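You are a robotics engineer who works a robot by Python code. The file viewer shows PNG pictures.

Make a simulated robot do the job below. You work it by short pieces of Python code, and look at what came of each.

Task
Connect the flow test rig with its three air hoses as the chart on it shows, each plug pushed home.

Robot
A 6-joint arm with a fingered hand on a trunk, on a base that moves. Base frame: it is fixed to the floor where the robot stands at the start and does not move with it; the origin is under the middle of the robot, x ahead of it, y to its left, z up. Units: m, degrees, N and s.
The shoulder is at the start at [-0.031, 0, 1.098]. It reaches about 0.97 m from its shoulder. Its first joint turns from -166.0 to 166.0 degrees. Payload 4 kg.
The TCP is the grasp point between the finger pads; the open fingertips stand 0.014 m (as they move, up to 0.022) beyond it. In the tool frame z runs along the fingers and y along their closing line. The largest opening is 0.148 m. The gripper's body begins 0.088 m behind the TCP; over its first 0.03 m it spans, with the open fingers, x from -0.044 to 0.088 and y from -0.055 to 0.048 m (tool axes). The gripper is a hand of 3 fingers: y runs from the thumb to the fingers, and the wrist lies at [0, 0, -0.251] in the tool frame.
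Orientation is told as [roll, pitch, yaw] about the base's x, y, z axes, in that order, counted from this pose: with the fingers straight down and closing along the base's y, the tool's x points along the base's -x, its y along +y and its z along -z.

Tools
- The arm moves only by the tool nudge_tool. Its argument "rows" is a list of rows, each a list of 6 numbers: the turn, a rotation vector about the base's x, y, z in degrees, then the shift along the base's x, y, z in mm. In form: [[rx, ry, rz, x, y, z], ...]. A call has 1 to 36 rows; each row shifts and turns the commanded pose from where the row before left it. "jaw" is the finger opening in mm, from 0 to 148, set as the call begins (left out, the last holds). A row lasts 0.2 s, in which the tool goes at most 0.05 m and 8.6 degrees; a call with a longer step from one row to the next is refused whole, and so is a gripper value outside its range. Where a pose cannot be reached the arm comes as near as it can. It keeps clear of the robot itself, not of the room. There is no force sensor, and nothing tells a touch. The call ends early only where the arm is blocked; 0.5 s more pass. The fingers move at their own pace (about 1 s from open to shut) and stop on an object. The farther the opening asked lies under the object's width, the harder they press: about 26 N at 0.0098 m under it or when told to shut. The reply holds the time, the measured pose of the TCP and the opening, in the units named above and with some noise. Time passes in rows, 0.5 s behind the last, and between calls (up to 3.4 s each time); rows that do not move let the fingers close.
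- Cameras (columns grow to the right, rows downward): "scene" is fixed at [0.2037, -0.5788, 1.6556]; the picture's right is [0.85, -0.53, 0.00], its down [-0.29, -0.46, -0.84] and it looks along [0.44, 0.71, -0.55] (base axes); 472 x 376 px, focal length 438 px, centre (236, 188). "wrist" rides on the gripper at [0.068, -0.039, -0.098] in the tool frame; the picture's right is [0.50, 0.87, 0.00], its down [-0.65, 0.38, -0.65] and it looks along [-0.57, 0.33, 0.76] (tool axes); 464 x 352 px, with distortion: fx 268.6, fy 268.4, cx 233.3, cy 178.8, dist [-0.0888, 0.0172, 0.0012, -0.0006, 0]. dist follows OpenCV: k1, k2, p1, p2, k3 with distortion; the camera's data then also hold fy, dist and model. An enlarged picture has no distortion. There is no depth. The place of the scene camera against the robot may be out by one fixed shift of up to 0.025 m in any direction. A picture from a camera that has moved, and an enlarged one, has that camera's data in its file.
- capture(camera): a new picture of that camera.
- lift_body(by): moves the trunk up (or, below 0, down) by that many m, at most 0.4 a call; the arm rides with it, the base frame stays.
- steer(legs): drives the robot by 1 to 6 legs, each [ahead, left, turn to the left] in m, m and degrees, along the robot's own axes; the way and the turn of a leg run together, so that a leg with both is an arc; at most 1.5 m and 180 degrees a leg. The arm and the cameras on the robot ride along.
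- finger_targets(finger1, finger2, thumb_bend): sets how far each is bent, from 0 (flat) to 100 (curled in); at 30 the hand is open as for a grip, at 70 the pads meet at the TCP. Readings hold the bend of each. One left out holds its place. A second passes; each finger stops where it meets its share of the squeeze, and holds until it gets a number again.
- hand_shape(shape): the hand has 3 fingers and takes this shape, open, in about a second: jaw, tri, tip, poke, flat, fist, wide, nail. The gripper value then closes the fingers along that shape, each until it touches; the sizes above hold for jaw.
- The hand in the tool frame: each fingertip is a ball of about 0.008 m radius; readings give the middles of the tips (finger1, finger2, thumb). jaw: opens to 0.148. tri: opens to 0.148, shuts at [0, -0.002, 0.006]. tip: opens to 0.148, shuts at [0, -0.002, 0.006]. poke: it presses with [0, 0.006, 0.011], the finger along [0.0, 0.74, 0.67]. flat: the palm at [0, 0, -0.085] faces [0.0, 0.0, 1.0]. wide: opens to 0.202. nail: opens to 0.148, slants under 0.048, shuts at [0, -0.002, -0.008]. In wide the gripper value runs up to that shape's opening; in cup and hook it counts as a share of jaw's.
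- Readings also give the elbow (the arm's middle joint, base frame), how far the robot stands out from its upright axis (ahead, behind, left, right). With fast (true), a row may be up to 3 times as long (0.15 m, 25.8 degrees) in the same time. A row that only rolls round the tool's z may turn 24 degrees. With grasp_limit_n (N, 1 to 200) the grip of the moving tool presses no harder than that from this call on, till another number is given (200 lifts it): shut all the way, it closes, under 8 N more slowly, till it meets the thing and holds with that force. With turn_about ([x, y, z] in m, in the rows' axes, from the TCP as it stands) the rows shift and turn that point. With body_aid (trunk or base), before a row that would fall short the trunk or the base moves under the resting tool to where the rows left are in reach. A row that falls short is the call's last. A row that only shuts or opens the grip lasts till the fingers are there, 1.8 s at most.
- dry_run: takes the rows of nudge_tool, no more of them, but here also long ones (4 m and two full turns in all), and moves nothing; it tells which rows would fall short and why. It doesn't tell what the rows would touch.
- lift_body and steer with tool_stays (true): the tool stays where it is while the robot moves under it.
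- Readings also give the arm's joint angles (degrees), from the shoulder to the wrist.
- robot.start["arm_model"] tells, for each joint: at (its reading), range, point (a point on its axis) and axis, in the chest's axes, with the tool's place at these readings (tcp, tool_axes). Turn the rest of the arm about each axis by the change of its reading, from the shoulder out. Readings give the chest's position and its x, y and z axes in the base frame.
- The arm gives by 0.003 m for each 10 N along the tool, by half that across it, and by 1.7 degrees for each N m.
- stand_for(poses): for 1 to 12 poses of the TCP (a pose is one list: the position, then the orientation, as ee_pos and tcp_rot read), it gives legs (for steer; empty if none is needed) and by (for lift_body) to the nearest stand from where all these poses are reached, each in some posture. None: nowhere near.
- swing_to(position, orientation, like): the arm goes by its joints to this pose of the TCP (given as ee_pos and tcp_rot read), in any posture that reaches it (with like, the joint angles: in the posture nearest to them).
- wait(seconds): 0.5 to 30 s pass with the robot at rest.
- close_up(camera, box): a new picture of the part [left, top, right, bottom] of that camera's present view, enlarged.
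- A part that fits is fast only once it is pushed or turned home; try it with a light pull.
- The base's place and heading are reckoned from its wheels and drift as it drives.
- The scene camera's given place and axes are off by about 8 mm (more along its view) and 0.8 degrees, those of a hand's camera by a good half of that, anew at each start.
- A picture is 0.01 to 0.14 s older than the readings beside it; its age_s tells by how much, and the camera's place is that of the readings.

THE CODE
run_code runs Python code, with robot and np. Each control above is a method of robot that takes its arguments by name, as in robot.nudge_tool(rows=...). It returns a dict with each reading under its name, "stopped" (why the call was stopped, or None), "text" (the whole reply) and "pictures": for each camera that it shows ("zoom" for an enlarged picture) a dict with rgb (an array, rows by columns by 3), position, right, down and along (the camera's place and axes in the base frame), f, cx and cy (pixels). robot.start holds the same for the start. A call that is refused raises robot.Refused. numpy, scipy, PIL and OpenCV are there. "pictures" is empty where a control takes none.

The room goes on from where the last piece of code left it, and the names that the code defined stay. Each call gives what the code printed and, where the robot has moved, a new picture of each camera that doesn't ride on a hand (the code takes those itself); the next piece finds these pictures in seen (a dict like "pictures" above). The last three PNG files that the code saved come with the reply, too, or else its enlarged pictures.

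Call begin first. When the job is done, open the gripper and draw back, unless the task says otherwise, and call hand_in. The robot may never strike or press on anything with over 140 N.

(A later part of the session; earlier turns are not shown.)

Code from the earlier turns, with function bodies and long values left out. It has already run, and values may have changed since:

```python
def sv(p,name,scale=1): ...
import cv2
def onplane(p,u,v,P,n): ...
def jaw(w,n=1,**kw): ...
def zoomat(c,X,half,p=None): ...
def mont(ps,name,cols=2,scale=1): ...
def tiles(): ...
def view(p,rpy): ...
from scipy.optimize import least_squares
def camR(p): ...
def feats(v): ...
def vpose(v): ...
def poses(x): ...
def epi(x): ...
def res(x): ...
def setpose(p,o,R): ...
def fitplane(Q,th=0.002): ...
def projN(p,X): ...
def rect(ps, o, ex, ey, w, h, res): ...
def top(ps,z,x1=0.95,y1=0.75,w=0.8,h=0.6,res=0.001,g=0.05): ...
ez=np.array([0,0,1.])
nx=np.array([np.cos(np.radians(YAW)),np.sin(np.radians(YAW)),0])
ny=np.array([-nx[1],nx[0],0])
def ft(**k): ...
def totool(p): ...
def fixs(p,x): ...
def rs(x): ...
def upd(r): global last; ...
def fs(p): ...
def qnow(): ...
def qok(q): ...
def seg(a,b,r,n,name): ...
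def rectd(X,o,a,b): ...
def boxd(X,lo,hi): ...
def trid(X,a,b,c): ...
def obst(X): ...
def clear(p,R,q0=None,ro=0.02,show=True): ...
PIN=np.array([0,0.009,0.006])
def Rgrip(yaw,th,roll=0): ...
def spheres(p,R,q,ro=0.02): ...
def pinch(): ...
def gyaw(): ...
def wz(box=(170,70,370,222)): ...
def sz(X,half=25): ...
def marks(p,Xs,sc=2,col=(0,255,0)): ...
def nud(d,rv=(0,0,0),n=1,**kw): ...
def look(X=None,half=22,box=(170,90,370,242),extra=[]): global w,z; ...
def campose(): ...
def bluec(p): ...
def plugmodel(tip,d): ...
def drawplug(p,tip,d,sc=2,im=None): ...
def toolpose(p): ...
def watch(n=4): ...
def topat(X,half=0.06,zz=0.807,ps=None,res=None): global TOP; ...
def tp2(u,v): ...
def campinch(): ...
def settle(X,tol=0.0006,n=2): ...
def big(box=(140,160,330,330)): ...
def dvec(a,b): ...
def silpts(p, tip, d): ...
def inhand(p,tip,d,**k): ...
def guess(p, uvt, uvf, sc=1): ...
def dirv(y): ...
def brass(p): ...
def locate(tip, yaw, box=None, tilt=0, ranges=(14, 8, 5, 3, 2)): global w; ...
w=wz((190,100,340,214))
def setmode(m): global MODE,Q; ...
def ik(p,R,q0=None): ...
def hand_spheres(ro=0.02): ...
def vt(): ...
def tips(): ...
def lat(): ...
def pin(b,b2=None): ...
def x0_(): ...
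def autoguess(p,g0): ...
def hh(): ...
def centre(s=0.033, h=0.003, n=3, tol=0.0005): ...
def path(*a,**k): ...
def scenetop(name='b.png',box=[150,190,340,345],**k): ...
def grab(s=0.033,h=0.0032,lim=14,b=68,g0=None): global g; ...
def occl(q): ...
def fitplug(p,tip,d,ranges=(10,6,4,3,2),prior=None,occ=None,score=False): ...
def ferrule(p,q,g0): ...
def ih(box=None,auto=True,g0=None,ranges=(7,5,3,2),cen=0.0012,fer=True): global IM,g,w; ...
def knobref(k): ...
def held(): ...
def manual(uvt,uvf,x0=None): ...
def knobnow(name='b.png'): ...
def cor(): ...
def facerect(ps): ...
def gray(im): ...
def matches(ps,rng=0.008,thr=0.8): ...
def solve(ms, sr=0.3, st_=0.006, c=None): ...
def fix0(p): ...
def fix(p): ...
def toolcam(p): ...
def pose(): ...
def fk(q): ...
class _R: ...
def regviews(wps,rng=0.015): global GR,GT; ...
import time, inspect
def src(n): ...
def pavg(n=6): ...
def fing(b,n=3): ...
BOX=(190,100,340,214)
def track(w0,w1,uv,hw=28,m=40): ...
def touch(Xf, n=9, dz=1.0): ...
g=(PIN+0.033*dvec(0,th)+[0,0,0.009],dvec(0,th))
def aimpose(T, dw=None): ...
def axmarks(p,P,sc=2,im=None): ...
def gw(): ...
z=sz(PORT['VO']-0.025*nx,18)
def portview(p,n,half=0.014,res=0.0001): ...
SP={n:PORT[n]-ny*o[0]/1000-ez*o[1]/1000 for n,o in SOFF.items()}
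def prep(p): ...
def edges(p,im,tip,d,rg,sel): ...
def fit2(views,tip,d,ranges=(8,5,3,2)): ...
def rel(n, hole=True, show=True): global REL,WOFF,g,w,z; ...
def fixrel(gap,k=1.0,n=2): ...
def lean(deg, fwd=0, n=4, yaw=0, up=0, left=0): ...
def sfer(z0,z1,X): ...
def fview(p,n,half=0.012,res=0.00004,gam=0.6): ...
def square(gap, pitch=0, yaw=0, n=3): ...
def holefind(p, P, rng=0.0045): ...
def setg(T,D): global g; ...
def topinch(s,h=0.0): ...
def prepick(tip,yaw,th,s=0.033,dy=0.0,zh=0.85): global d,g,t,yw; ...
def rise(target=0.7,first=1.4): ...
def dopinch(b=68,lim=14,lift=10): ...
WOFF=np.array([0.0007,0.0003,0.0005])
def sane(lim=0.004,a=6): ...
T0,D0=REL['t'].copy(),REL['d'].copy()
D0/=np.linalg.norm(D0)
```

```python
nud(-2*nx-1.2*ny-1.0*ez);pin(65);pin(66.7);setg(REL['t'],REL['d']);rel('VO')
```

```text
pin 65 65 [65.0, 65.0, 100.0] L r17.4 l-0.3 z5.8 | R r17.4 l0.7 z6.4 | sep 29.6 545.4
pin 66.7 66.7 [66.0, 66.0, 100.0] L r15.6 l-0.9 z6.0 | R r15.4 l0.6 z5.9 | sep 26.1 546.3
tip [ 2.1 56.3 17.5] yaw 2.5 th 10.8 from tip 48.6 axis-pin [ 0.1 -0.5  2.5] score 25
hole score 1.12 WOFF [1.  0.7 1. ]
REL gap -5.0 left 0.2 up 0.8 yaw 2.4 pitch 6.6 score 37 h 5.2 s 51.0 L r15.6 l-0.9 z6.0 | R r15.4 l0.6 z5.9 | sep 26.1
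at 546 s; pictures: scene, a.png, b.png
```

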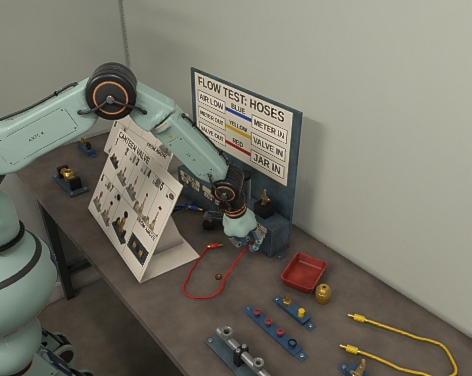

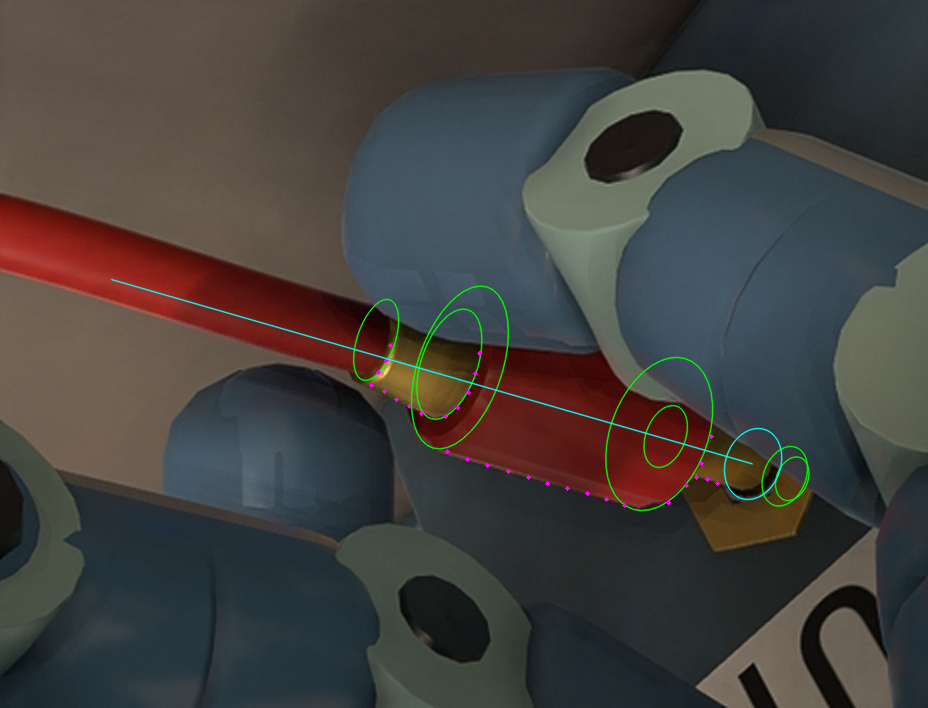

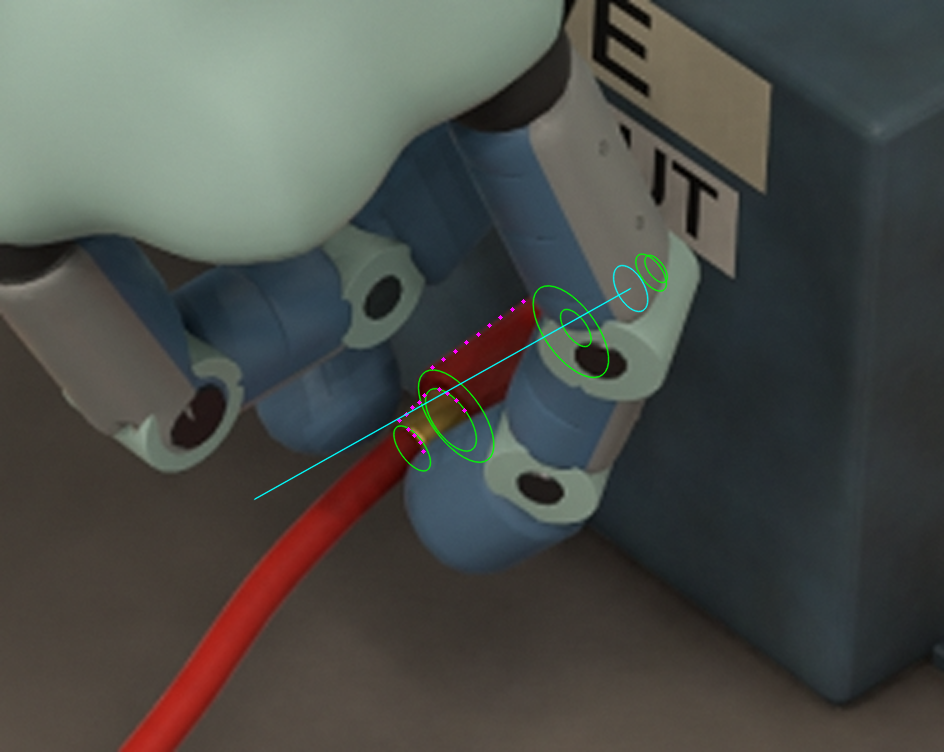

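```python
D0=REL['d'].copy()
pin(67.6)
for k in range(2):
    nud(3*D0,n=2);setg(REL['t'],REL['d']);rel('VO');print('     pinch to face %.1f'%((SP['VO']-WOFF-campinch())@nx*1e3))
```

```text
pin 67.6 67.6 [67.0, 67.0, 100.0] L r12.8 l0.5 z5.5 | R r13.8 l0.1 z6.1 | sep 23.2 547.6
tip [ 2.2 52.6 16. ] yaw 1.6 th 11.7 from tip 44.8 axis-pin [ 1.  -0.2  0.9] score 26
hole score 1.03 WOFF [0.7 1.3 0.3]
REL gap -4.8 left 0.2 up 0.2 yaw 2.6 pitch 5.7 score 38 h 4.7 s 50.1 L r12.8 l0.5 z5.5 | R r13.8 l0.1 z6.1 | sep 23.2
     pinch to face 43.1
tip [ 2.1 50.  16.4] yaw 2.1 th 11.8 from tip 42.3 axis-pin [ 0.6 -0.4  1.7] score 24
hole score 1.13 WOFF [0.6 1.1 0.3]
REL gap -4.8 left 0.3 up 0.5 yaw 2.6 pitch 5.5 score 36 h 4.7 s 47.2 L r13.7 l1.1 z6.1 | R r13.8 l0.1 z6.1 | sep 24.3
     pinch to face 40.3
at 549 s; pictures: scene, a.png, b.png
```

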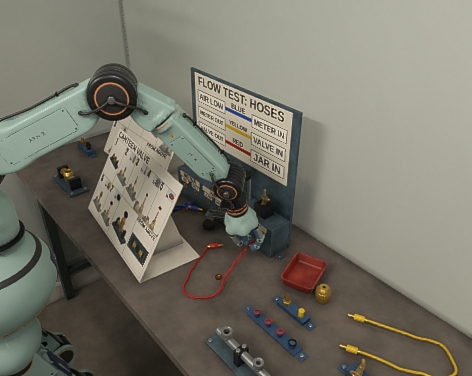

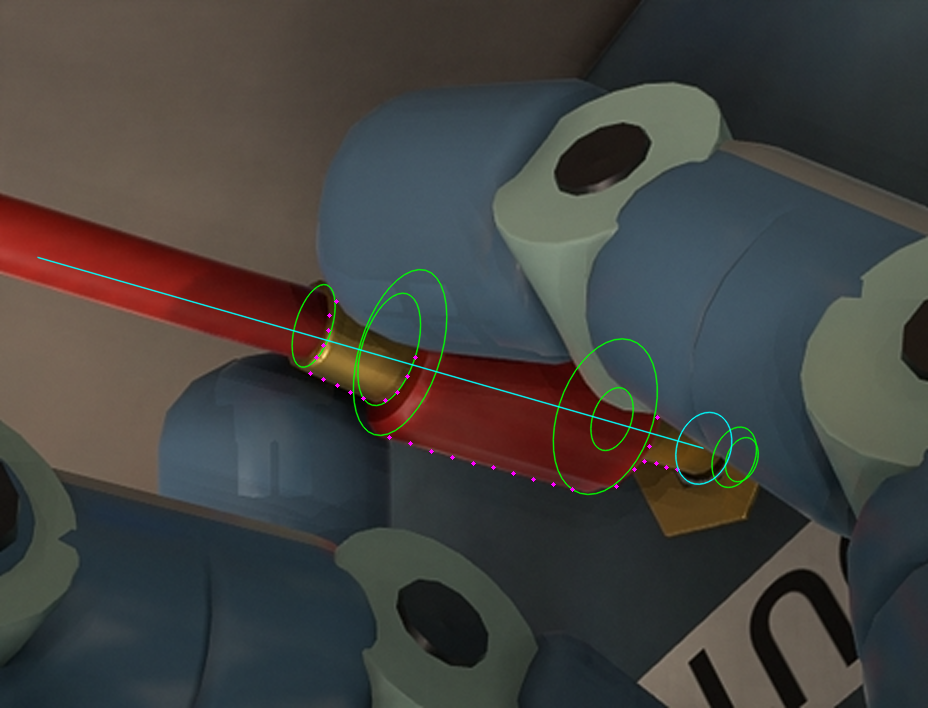

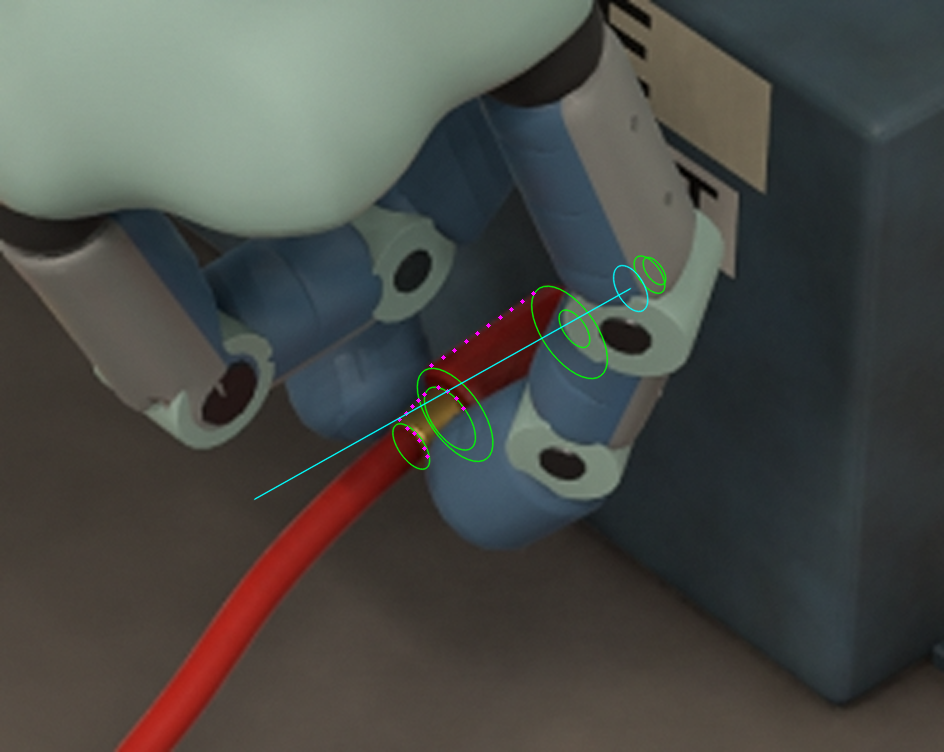

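```python
def rep():
    print('     pinch to face %.1f'%((SP[PN]-WOFF-campinch())@nx*1e3))
PN='VO'
nud(2*D0);rel(PN,show=False);rep()
def level(fwd,k=1.0,L=42):
    nud(fwd*nx+k*L*(np.radians(REL['pitch'])*ez+np.radians(REL['yaw'])*ny),n=2)
level(1.5,0.8);rel(PN);rep()
```

```text
tip [ 0.8 48.8 17.7] yaw 0.4 th 14.0 from tip 41.4 axis-pin [ 0.5 -0.4  1.7] score 24
hole score 1.18 WOFF [ 0.2  1.5 -0.5]
REL gap -4.7 left 0.5 up 0.4 yaw 3.0 pitch 5.4 score 36 h 4.2 s 46.2 L r13.7 l1.1 z6.1 | R r13.3 l-1.1 z7.0 | sep 24.5
     pinch to face 38.8
tip [ 0.2 48.7 19.5] yaw 0.3 th 14.1 from tip 41.8 axis-pin [ 0.  -0.8  3.3] score 24
hole score 1.09 WOFF [ 0.1  0.8 -0.3]
REL gap -5.3 left 0.4 up 0.4 yaw 0.5 pitch 2.2 score 34 h 5.0 s 45.0 L r13.5 l-0.4 z6.2 | R r13.1 l1.0 z5.2 | sep 22.3
     pinch to face 38.1
at 551 s; pictures: scene, a.png, b.png
```

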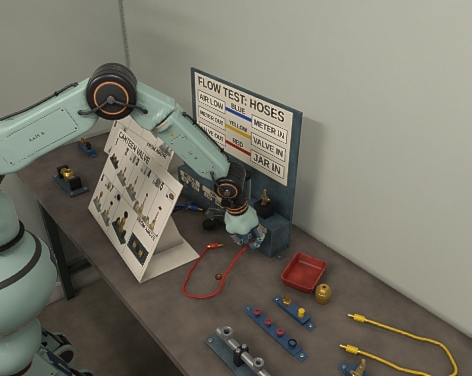

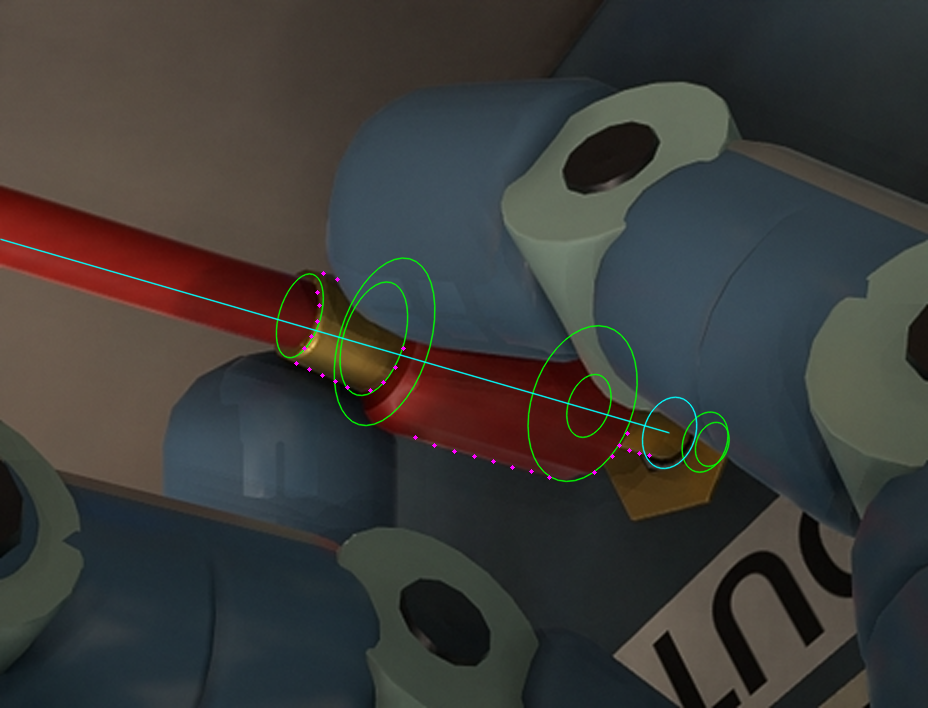

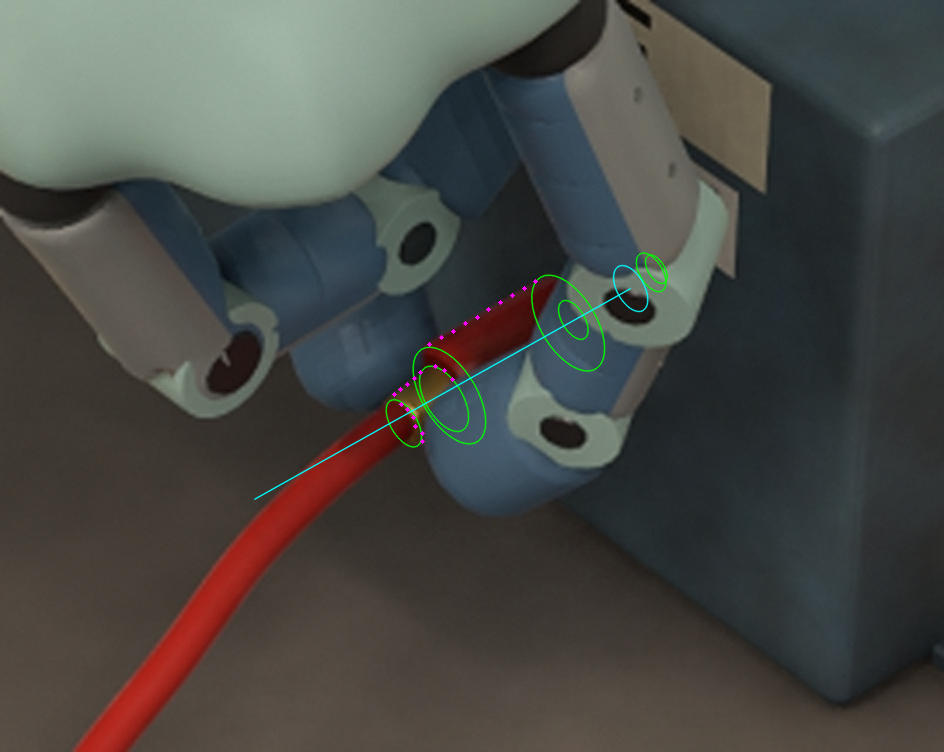

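```python
for k in range(4):
    level(2,0.3);rel(PN);rep()
    if abs(REL['pitch'])>5 or abs(REL['yaw'])>4 or np.linalg.norm(vt()[0]-vt()[1])>0.028:break
```

```text
tip [-0.2 49.  20.9] yaw -0.0 th 14.8 from tip 42.5 axis-pin [-0.2 -1.1  4. ] score 22
hole score 1.00 WOFF [0.8 0.4 0.7]
REL gap -8.2 left 0.4 up 0.5 yaw 0.2 pitch 1.7 score 35 h 5.0 s 45.8 L r13.5 l-0.4 z6.2 | R r12.7 l0.4 z6.0 | sep 22.3
     pinch to face 35.7
tip [ 0.  48.8 22. ] yaw 1.6 th 14.6 from tip 42.6 axis-pin [-1.1 -1.3  5.3] score 19
hole score 0.97 WOFF [ 0.1  1.2 -0.4]
REL gap -9.2 left 0.3 up 0.6 yaw 1.0 pitch 0.8 score 36 h 5.1 s 44.9 L r13.5 l-0.4 z6.2 | R r12.7 l0.4 z6.0 | sep 22.3
     pinch to face 33.9
tip [-0.5 45.7 20.4] yaw 1.0 th 13.6 from tip 39.1 axis-pin [-1.2 -1.3  5.3] score 22
hole score 1.08 WOFF [0.9 1.6 0.2]
REL gap -9.3 left 0.2 up 0.3 yaw 0.7 pitch 2.5 score 35 h 5.3 s 43.3 L r13.1 l0.4 z6.3 | R r12.2 l-1.6 z6.7 | sep 23.1
     pinch to face 30.9
tip [ 3.7 44.6 15.1] yaw 6.6 th 3.8 from tip 36.3 axis-pin [-0.5 -0.4  6.7] score 22
hole score 1.12 WOFF [-0.1  1.5 -0.8]
REL gap -9.4 left 0.2 up 0.7 yaw -0.2 pitch 3.5 score 39 h 7.2 s 41.9 L r14.7 l0.6 z6.8 | R r11.9 l-5.5 z4.6 | sep 26.7
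     pinch to face 28.0
at 554 s; pictures: scene, a.png, b.png
```

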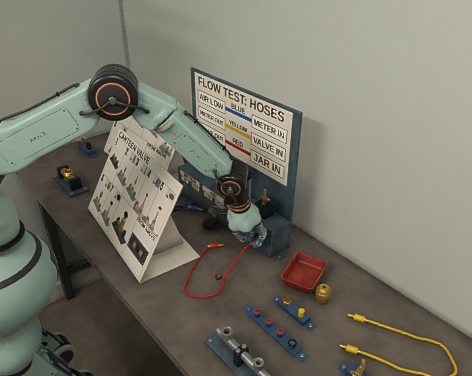

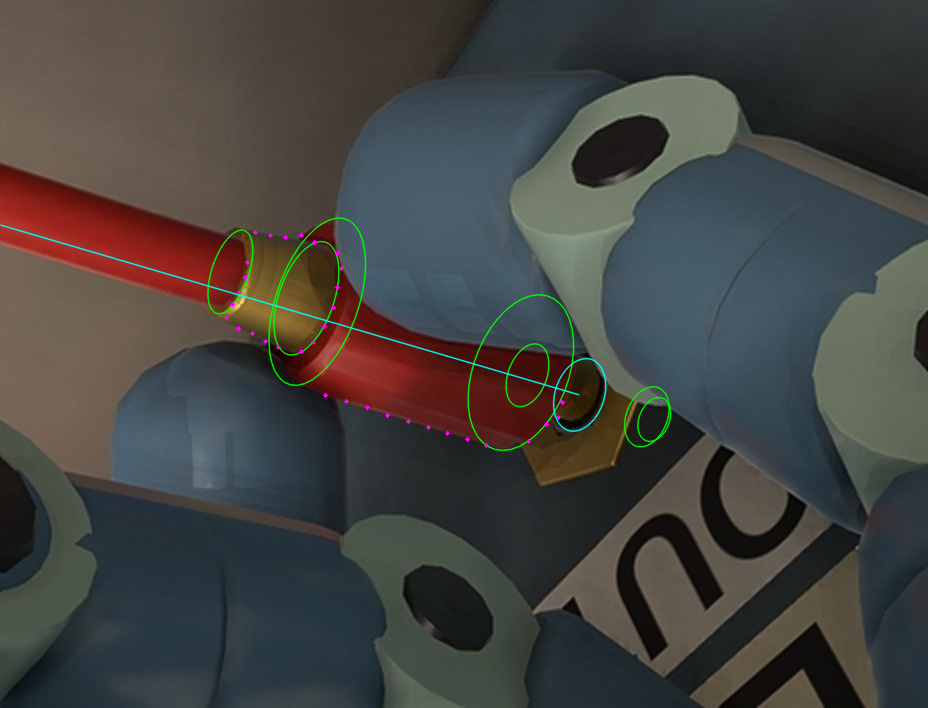

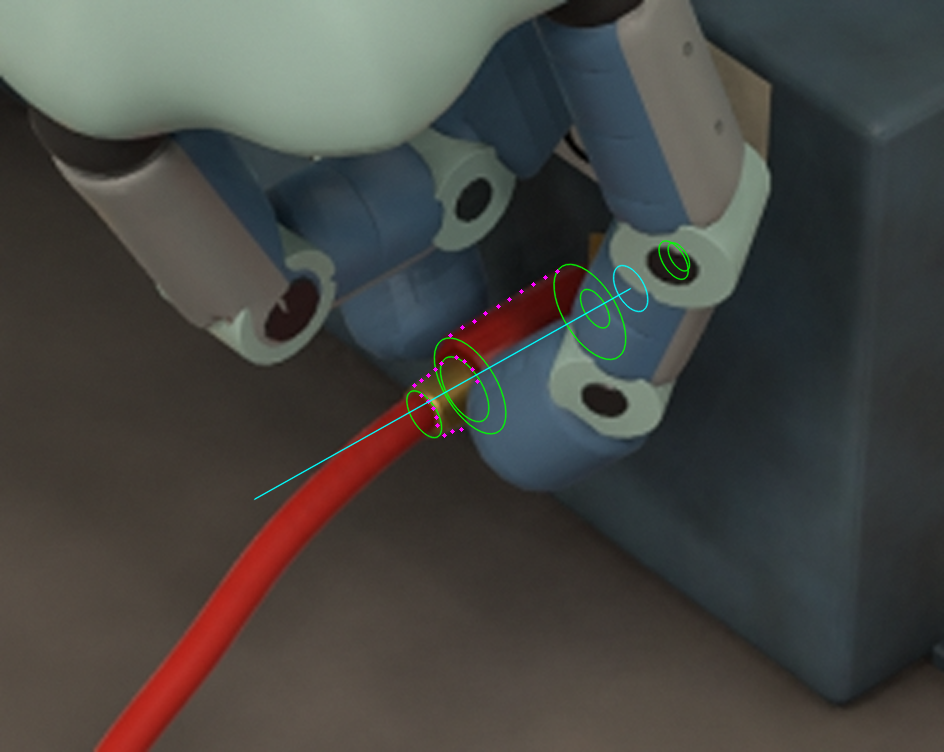

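```python
T0,D0=REL['t'].copy(),REL['d'].copy()
pin(65);nud(-11*nx-2*ez-1.0*ny,n=3);setg(T0,D0);rel(PN);rep()
```

```text
pin 65 65 [65.0, 65.0, 100.0] L r17.2 l-0.7 z5.7 | R r17.6 l-1.1 z6.0 | sep 30.4 555.4
tip [-0.6 54.4 21.5] yaw 0.1 th 13.5 from tip 47.8 axis-pin [-0.8 -1.   4.3] score 26
hole score 1.29 WOFF [ 0.2  0.4 -0. ]
REL gap -9.4 left 0.2 up 0.7 yaw 0.4 pitch 3.4 score 40 h 6.6 s 49.9 L r17.2 l-0.7 z5.7 | R r17.6 l-1.1 z6.0 | sep 30.4
     pinch to face 40.4
at 556 s; pictures: scene, a.png, b.png
```

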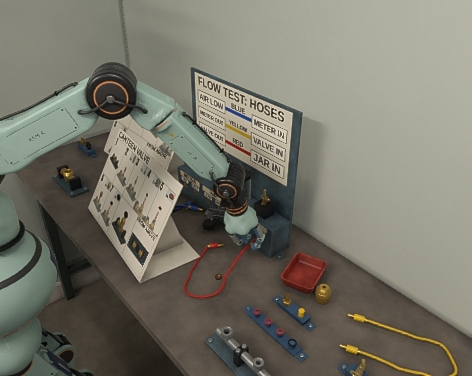

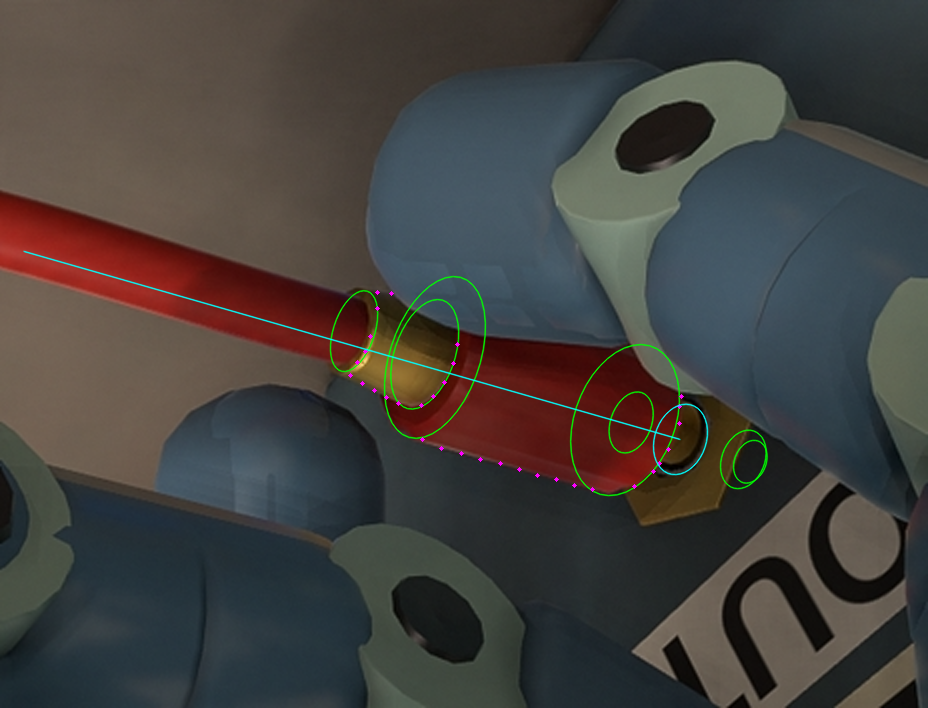

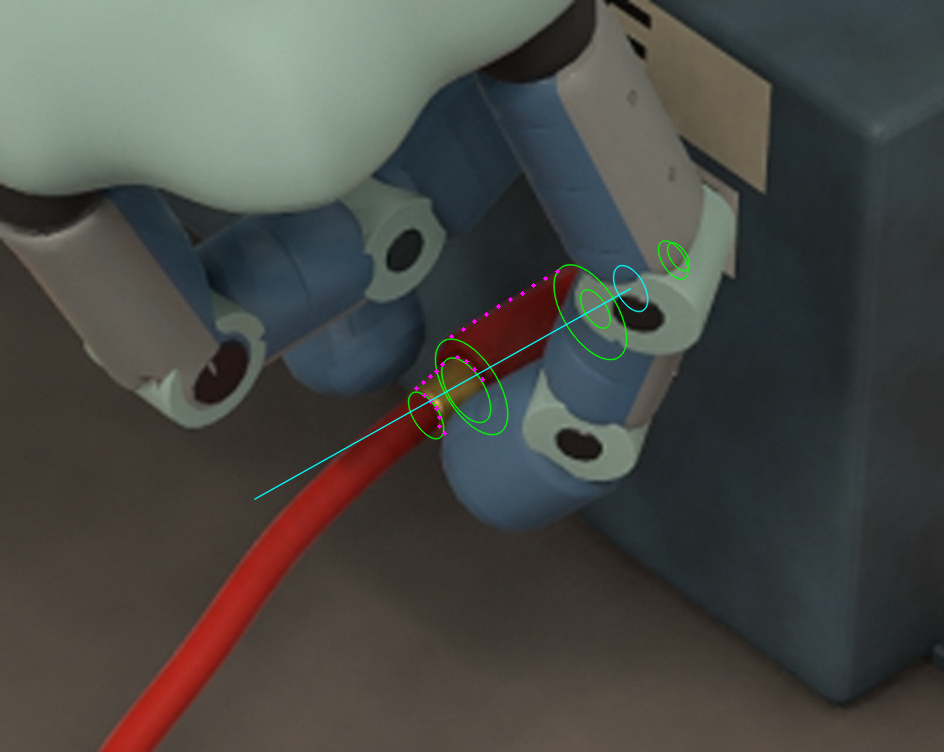

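```python
nud(2*nx-2.8*ez-0.5*ny);pin(68.2);setg(T0,D0);rel(PN,show=False);rep()
for k in range(3):
    level(2,0.35);rel(PN);rep()
    if abs(REL['pitch'])>5 or abs(REL['yaw'])>4 or np.linalg.norm(vt()[0]-vt()[1])>0.028:break
```

```text
pin 68.2 68.2 [68.0, 68.0, 100.0] L r11.5 l0.2 z6.8 | R r12.2 l-0.1 z6.2 | sep 20.6 558.1
tip [ 0.9 51.4 17.7] yaw 0.4 th 14.3 from tip 44.0 axis-pin [ 0.5 -0.2  0.8] score 23
hole score 0.89 WOFF [ 0.1  1.2 -0.5]
REL gap -9.4 left 0.3 up 0.7 yaw 1.5 pitch 3.5 score 36 h 2.8 s 49.4 L r11.5 l0.2 z6.8 | R r12.2 l-0.1 z6.2 | sep 20.6
     pinch to face 37.1
tip [ 0.8 50.9 18.3] yaw 0.9 th 14.6 from tip 43.6 axis-pin [ 0.1 -0.3  1.3] score 22
hole score 0.91 WOFF [-0.   0.4 -0.2]
REL gap -9.5 left 0.1 up 0.5 yaw 1.1 pitch 2.1 score 36 h 1.9 s 48.5 L r11.4 l0.7 z5.7 | R r11.3 l-0.5 z5.9 | sep 20.2
     pinch to face 35.3
tip [-0.9 50.2 19.8] yaw -0.2 th 15.7 from tip 43.4 axis-pin [-0.7 -0.6  2.1] score 18
hole score 0.92 WOFF [0.8 1.2 0.4]
REL gap -9.4 left 0.2 up 0.6 yaw 0.2 pitch 1.7 score 35 h 0.7 s 48.4 L r9.9 l1.5 z6.2 | R r10.8 l-2.3 z7.1 | sep 19.8
     pinch to face 33.8
tip [ 4.9 44.3 12.3] yaw -1.0 th 18.5 from tip 35.4 axis-pin [ 5.4  1.7 -4.9] score 16
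hole score 0.89 WOFF [-0.1  0.1 -0.2]
REL gap -3.1 left 6.1 up 7.2 yaw -0.6 pitch -2.3 score 20 h -5.7 s 41.3 L r10.1 l1.5 z5.8 | R r10.0 l-1.9 z5.2 | sep 19.1
     pinch to face 33.1
at 560 s; pictures: scene, a.png, b.png
```

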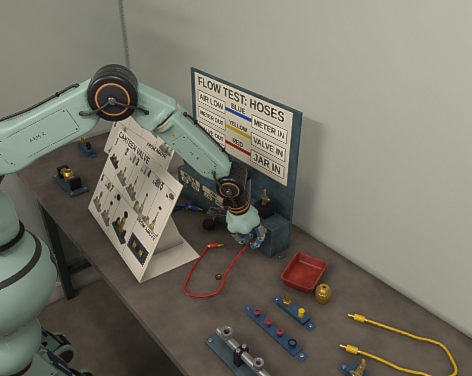

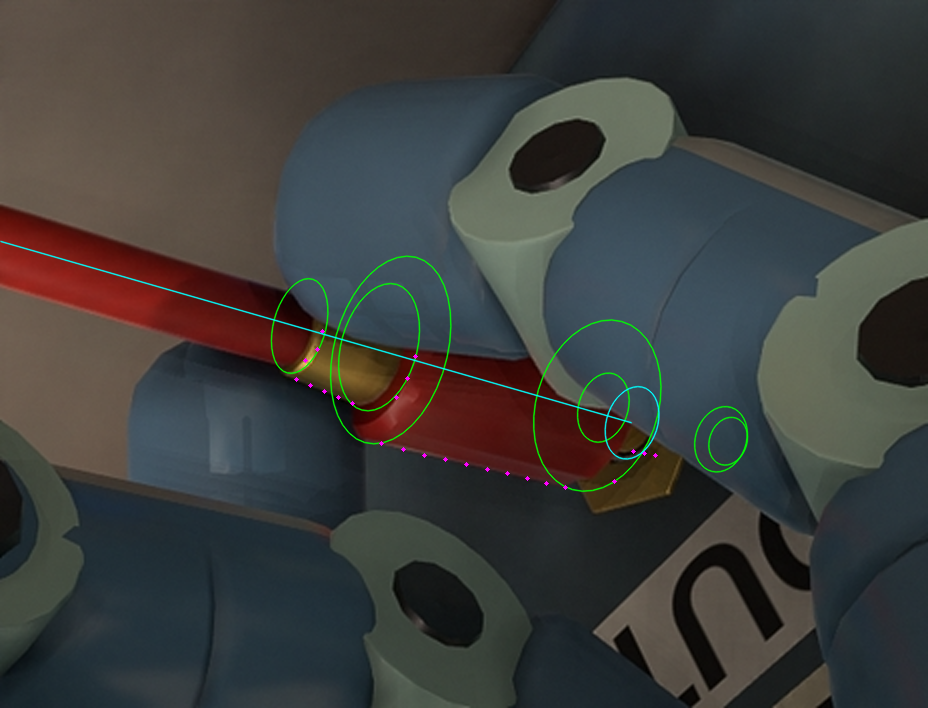

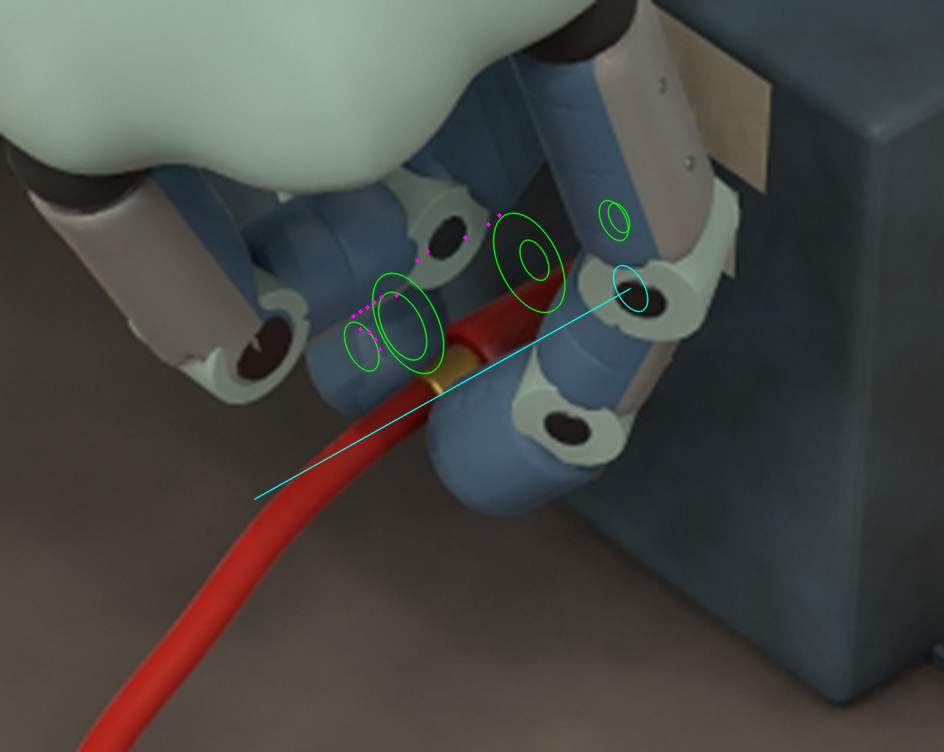

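```python
def fit3(views,P,x0,ranges=(6,4,3,2),ims=None,draw=True):
    ims=ims or [prep(p) for p,_ in views];x=np.array(x0,float)
    def par(x):
        dd=nx+np.tan(np.radians(x[1]))*ny+np.tan(np.radians(x[2]))*ez;dd/=np.linalg.norm(dd)
        return P+nx*x[0]/2000+dd*x[0]/2000+(x[3]*ny+x[4]*ez)/1000,dd
    for rg in ranges:
        E=[edges(p,im,*par(x),rg,sel) for (p,sel),im in zip(views,ims)]
        f=lambda x:np.r_[np.concatenate([((np.c_[projN(p,silpts(p,*par(x))[0])]-tg)*n2).sum(1)*wg for (p,_),(tg,n2,wg) in zip(views,E)]),(x[3:]-0.2)/0.35]
        s_=least_squares(f,x,loss='cauchy',f_scale=max(0.5,rg/4),max_nfev=12);x=s_.x
    t,dd=par(x);wg=np.concatenate([e[2] for e in E]);e=np.abs(s_.fun[:len(wg)])/np.maximum(wg,1e-6)
    return t,dd,E,float((wg*np.exp(-(e/0.8)**2)).sum()),x
def relin(n,dep=None,show=True,box=None,deps=(-1.5,0,1.5,3.5)):
    global w,z,g,WOFF,REL
    P=SP[n];w=wz(box or BOX);z=sz(P-0.03*nx,18);dep=-REL['gap']*1000 if dep is None else dep
    dy,dz,sc=holefind(w,P-WOFF,rng=0.0035);Pw=P-WOFF+dy*ny+dz*ez;r=Pw-w['position'];r/=np.linalg.norm(r)
    if sc>0.6: o=P-Pw;WOFF=o-r*(o@r)
    w2=setpose(w,w['position']+WOFF,camR(w));p,R=toolpose(w2);occ=occl(toolcam(w))
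    def selw(X,N,tag,uv):
        ii=np.clip(np.round(uv).astype(int),0,[463,351]);return ((occ[ii[:,1],ii[:,0]]==0)|np.isin(tag,['fer','fer0','fer1']))&((X-P)@nx<-0.001)
    sels=lambda X,N,tag,uv:np.isin(tag,['fer0','fer1'])|(np.isin(tag,['sleeve','fer'])&(N[:,2]>0))
    vs=[(w2,selw),(z,sels)];ims=[prep(w2),prep(z)]
    t,d,E,s2,x=max((fit3(vs,P,[dep+a,b,c,0.2,0.2],ims=ims) for a in deps for b,c in((1,3),(0,0),(-1,-2.5))),key=lambda r:r[3])
    g=(R.T@(t-p),R.T@d);REL=dict(gap=-x[0]/1000,left=x[3]/1000,up=x[4]/1000,yaw=x[1],pitch=x[2],t=t,d=d)
    c=g[0]-g[1]*((g[0]-PIN)@g[1])
    print('IN depth %.1f yaw %.1f pitch %.1f (hex %.2f, score %.0f) x %.1f'%(x[0],x[1],x[2],sc,s2,(c[0]-x0_())*1e3),hh(),lat(),'face %.1f'%((P-p-R@PIN)@nx*1e3))
    if show:
        for (p_,_),(tg,n2,wg),nm in zip(vs,E,['a.png','b.png']):
            im=drawplug(p_,t,d)
            for q_,o in zip(tg,wg):
                if o>0:cv2.circle(im,tuple(np.round(q_*2).astype(int).tolist()),2,(255,0,255),-1)
            sv({'rgb':axmarks(p_,P,im=im)},nm)
t0=time.time();relin(PN,9.5);print(time.time()-t0)
```

```text
IN depth 9.5 yaw 0.3 pitch 0.3 (hex 0.88, score 35) x -1.4 h 2.5 s 48.0 L r10.1 l1.5 z5.8 | R r10.0 l-1.9 z5.2 | sep 19.1 face 33.2
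15.003525972366333
at 560 s; pictures: a.png, b.png
```

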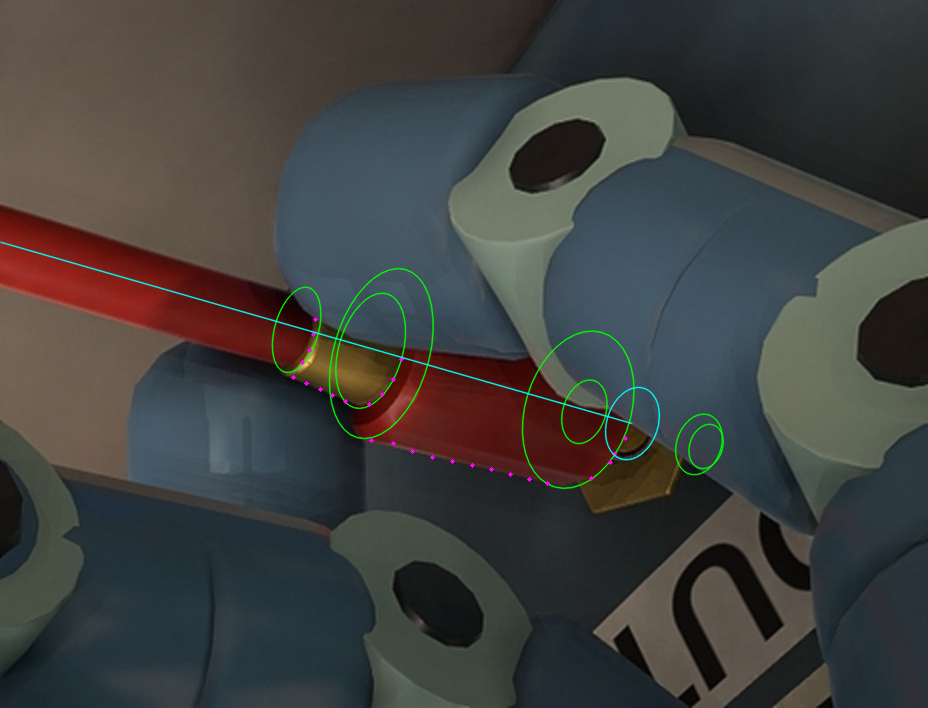

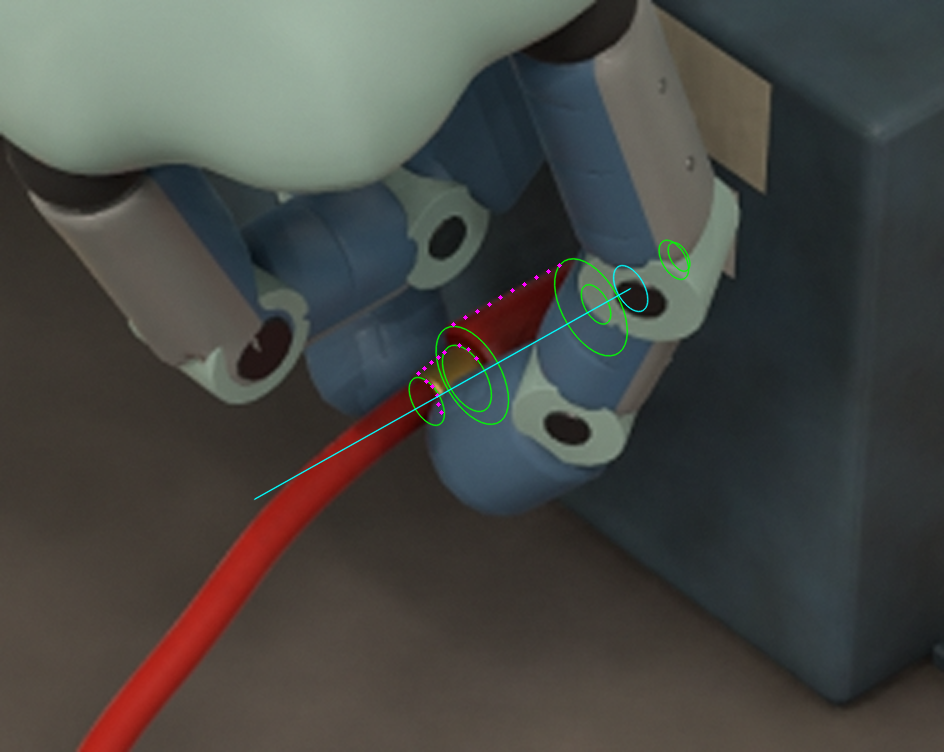

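```python
for k in range(3):
    nud(2*nx);relin(PN,deps=(0,2.5,5.5))
    if abs(REL['pitch'])>5 or abs(REL['yaw'])>4 or np.linalg.norm(vt()[0]-vt()[1])>0.026:break
```

```text
IN depth 9.6 yaw -0.1 pitch 0.2 (hex 0.87, score 35) x -1.0 h 2.4 s 48.3 L r10.0 l2.5 z5.5 | R r9.9 l-4.0 z4.8 | sep 20.6 face 31.8
IN depth 10.1 yaw -0.3 pitch 0.7 (hex 0.95, score 33) x -1.0 h 1.8 s 46.3 L r9.9 l3.8 z4.7 | R r9.5 l-3.2 z5.1 | sep 20.3 face 29.0
IN depth 10.5 yaw 1.0 pitch -0.9 (hex 1.09, score 41) x -0.8 h -0.6 s 30.2 L r17.4 l-4.0 z8.6 | R r19.1 l4.1 z8.9 | sep 27.6 face 23.9
at 562 s; pictures: scene, a.png, b.png
```

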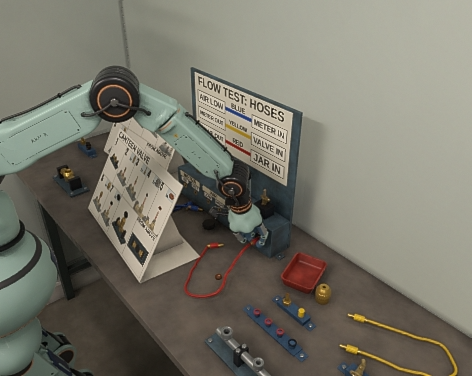

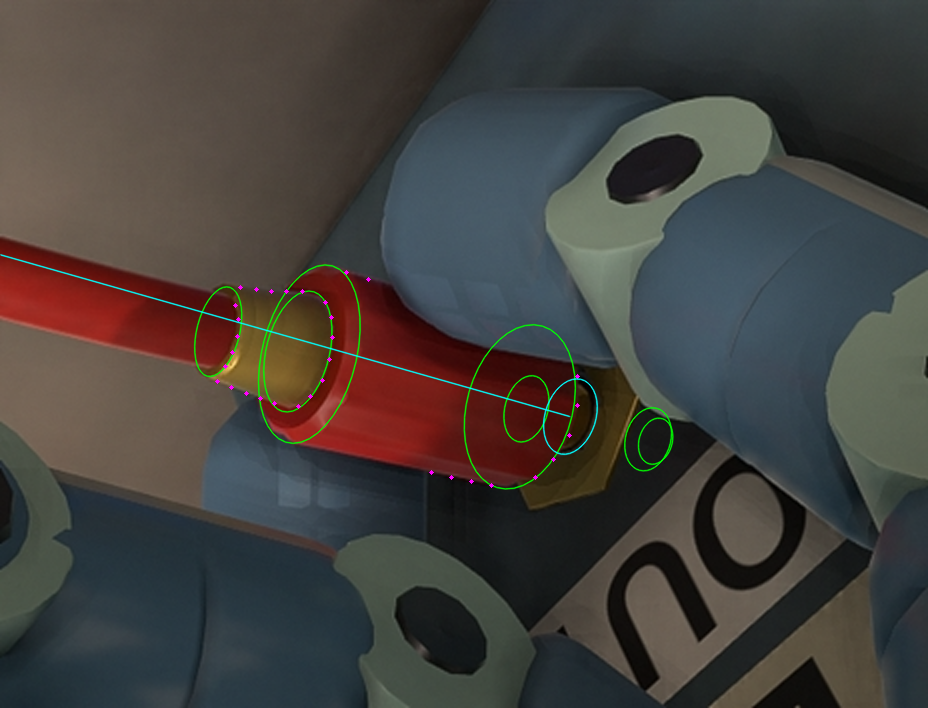

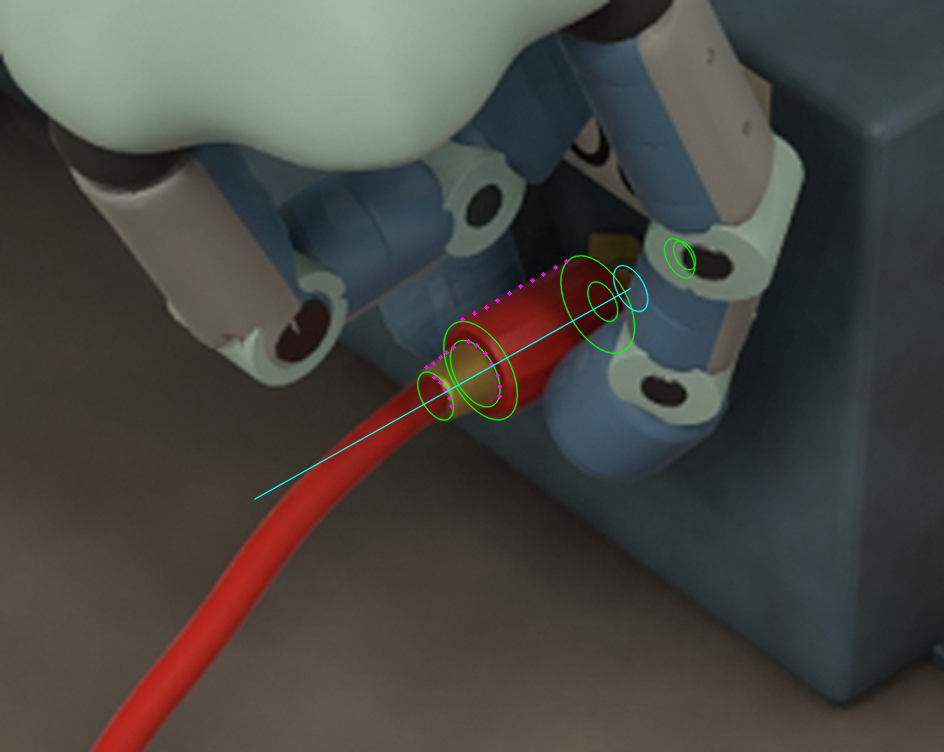

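```python
nud(-3*nx);pin(62);nud(-6*nx+3*ez,n=2);watch(2);relin(PN,deps=(-1,0.5))
```

```text
pin 62 62 [63.0, 63.0, 100.0] L r20.0 l-5.9 z8.6 | R r19.1 l5.8 z8.4 | sep 28.0 563.7
   565.1 L r19.2 l-5.2 z10.1 | R r19.0 l2.9 z9.2 | sep 29.1 [63.0, 63.0, 100.0]
   565.6 L r19.2 l-5.2 z10.1 | R r20.5 l6.3 z8.3 | sep 28.7 [63.0, 63.0, 100.0]
IN depth 10.2 yaw 1.5 pitch 2.0 (hex 0.92, score 44) x -1.5 h 5.8 s 37.9 L r19.2 l-5.2 z10.1 | R r20.5 l6.3 z8.3 | sep 28.7 face 34.4
at 566 s; pictures: scene, a.png, b.png
```

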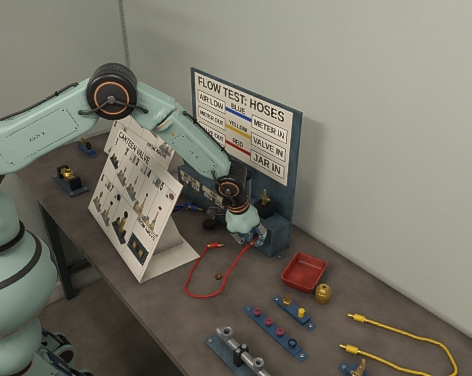

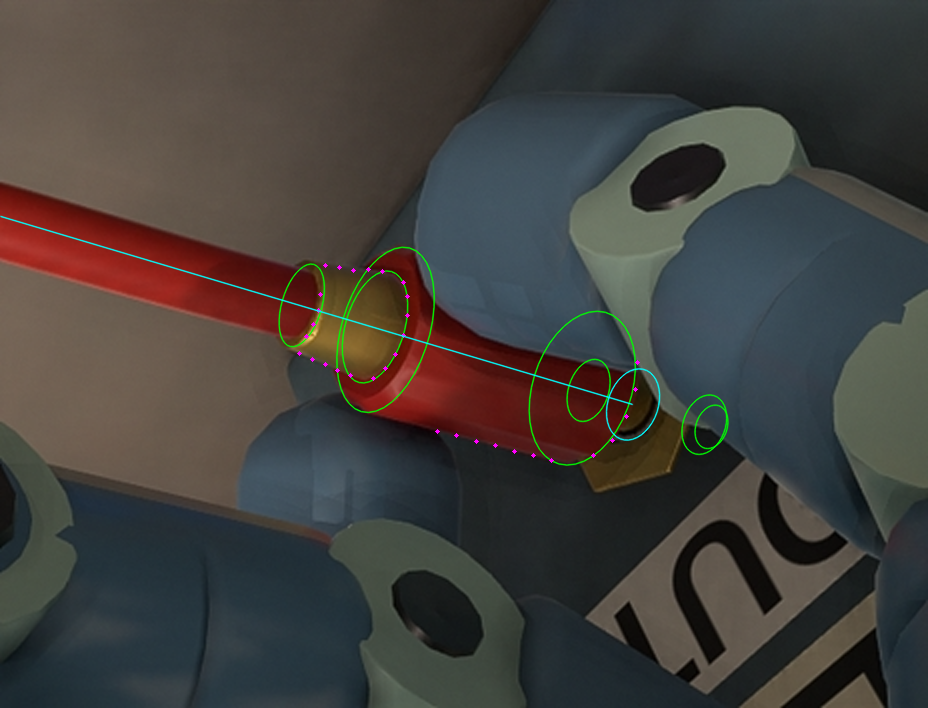

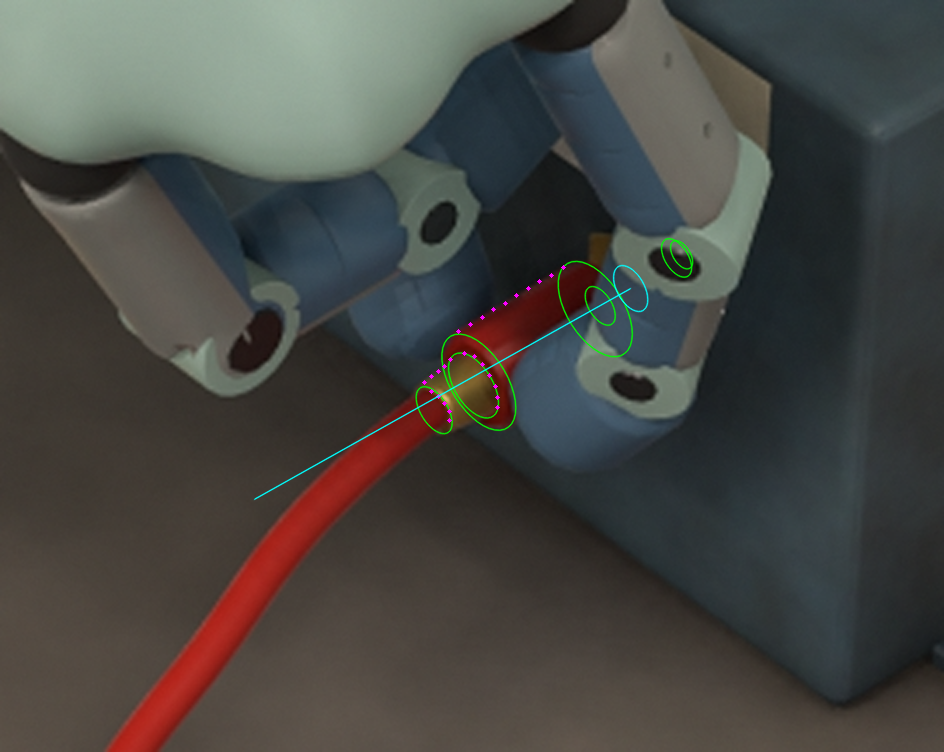

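```python
fing(56);watch(3);relin(PN,deps=(-1,0.5))
```

```text
pin 56 56 [57.0, 56.0, 100.0] L r32.5 l-0.2 z6.1 | R r34.1 l0.2 z6.8 | sep 57.5 566.8
   567.3 L r33.5 l0.4 z6.6 | R r34.1 l0.2 z6.8 | sep 58.6 [56.0, 56.0, 99.0]
   567.9 L r33.5 l0.4 z6.6 | R r34.1 l0.2 z6.8 | sep 58.6 [56.0, 56.0, 100.0]
   568.4 L r33.5 l0.4 z6.6 | R r34.1 l0.2 z6.8 | sep 58.6 [56.0, 56.0, 100.0]
IN depth 10.0 yaw 1.7 pitch 1.8 (hex 1.87, score 54) x -1.7 h 8.4 s 36.4 L r33.5 l0.4 z6.6 | R r34.1 l0.2 z6.8 | sep 58.6 face 34.3
at 568 s; pictures: scene, a.png, b.png
```

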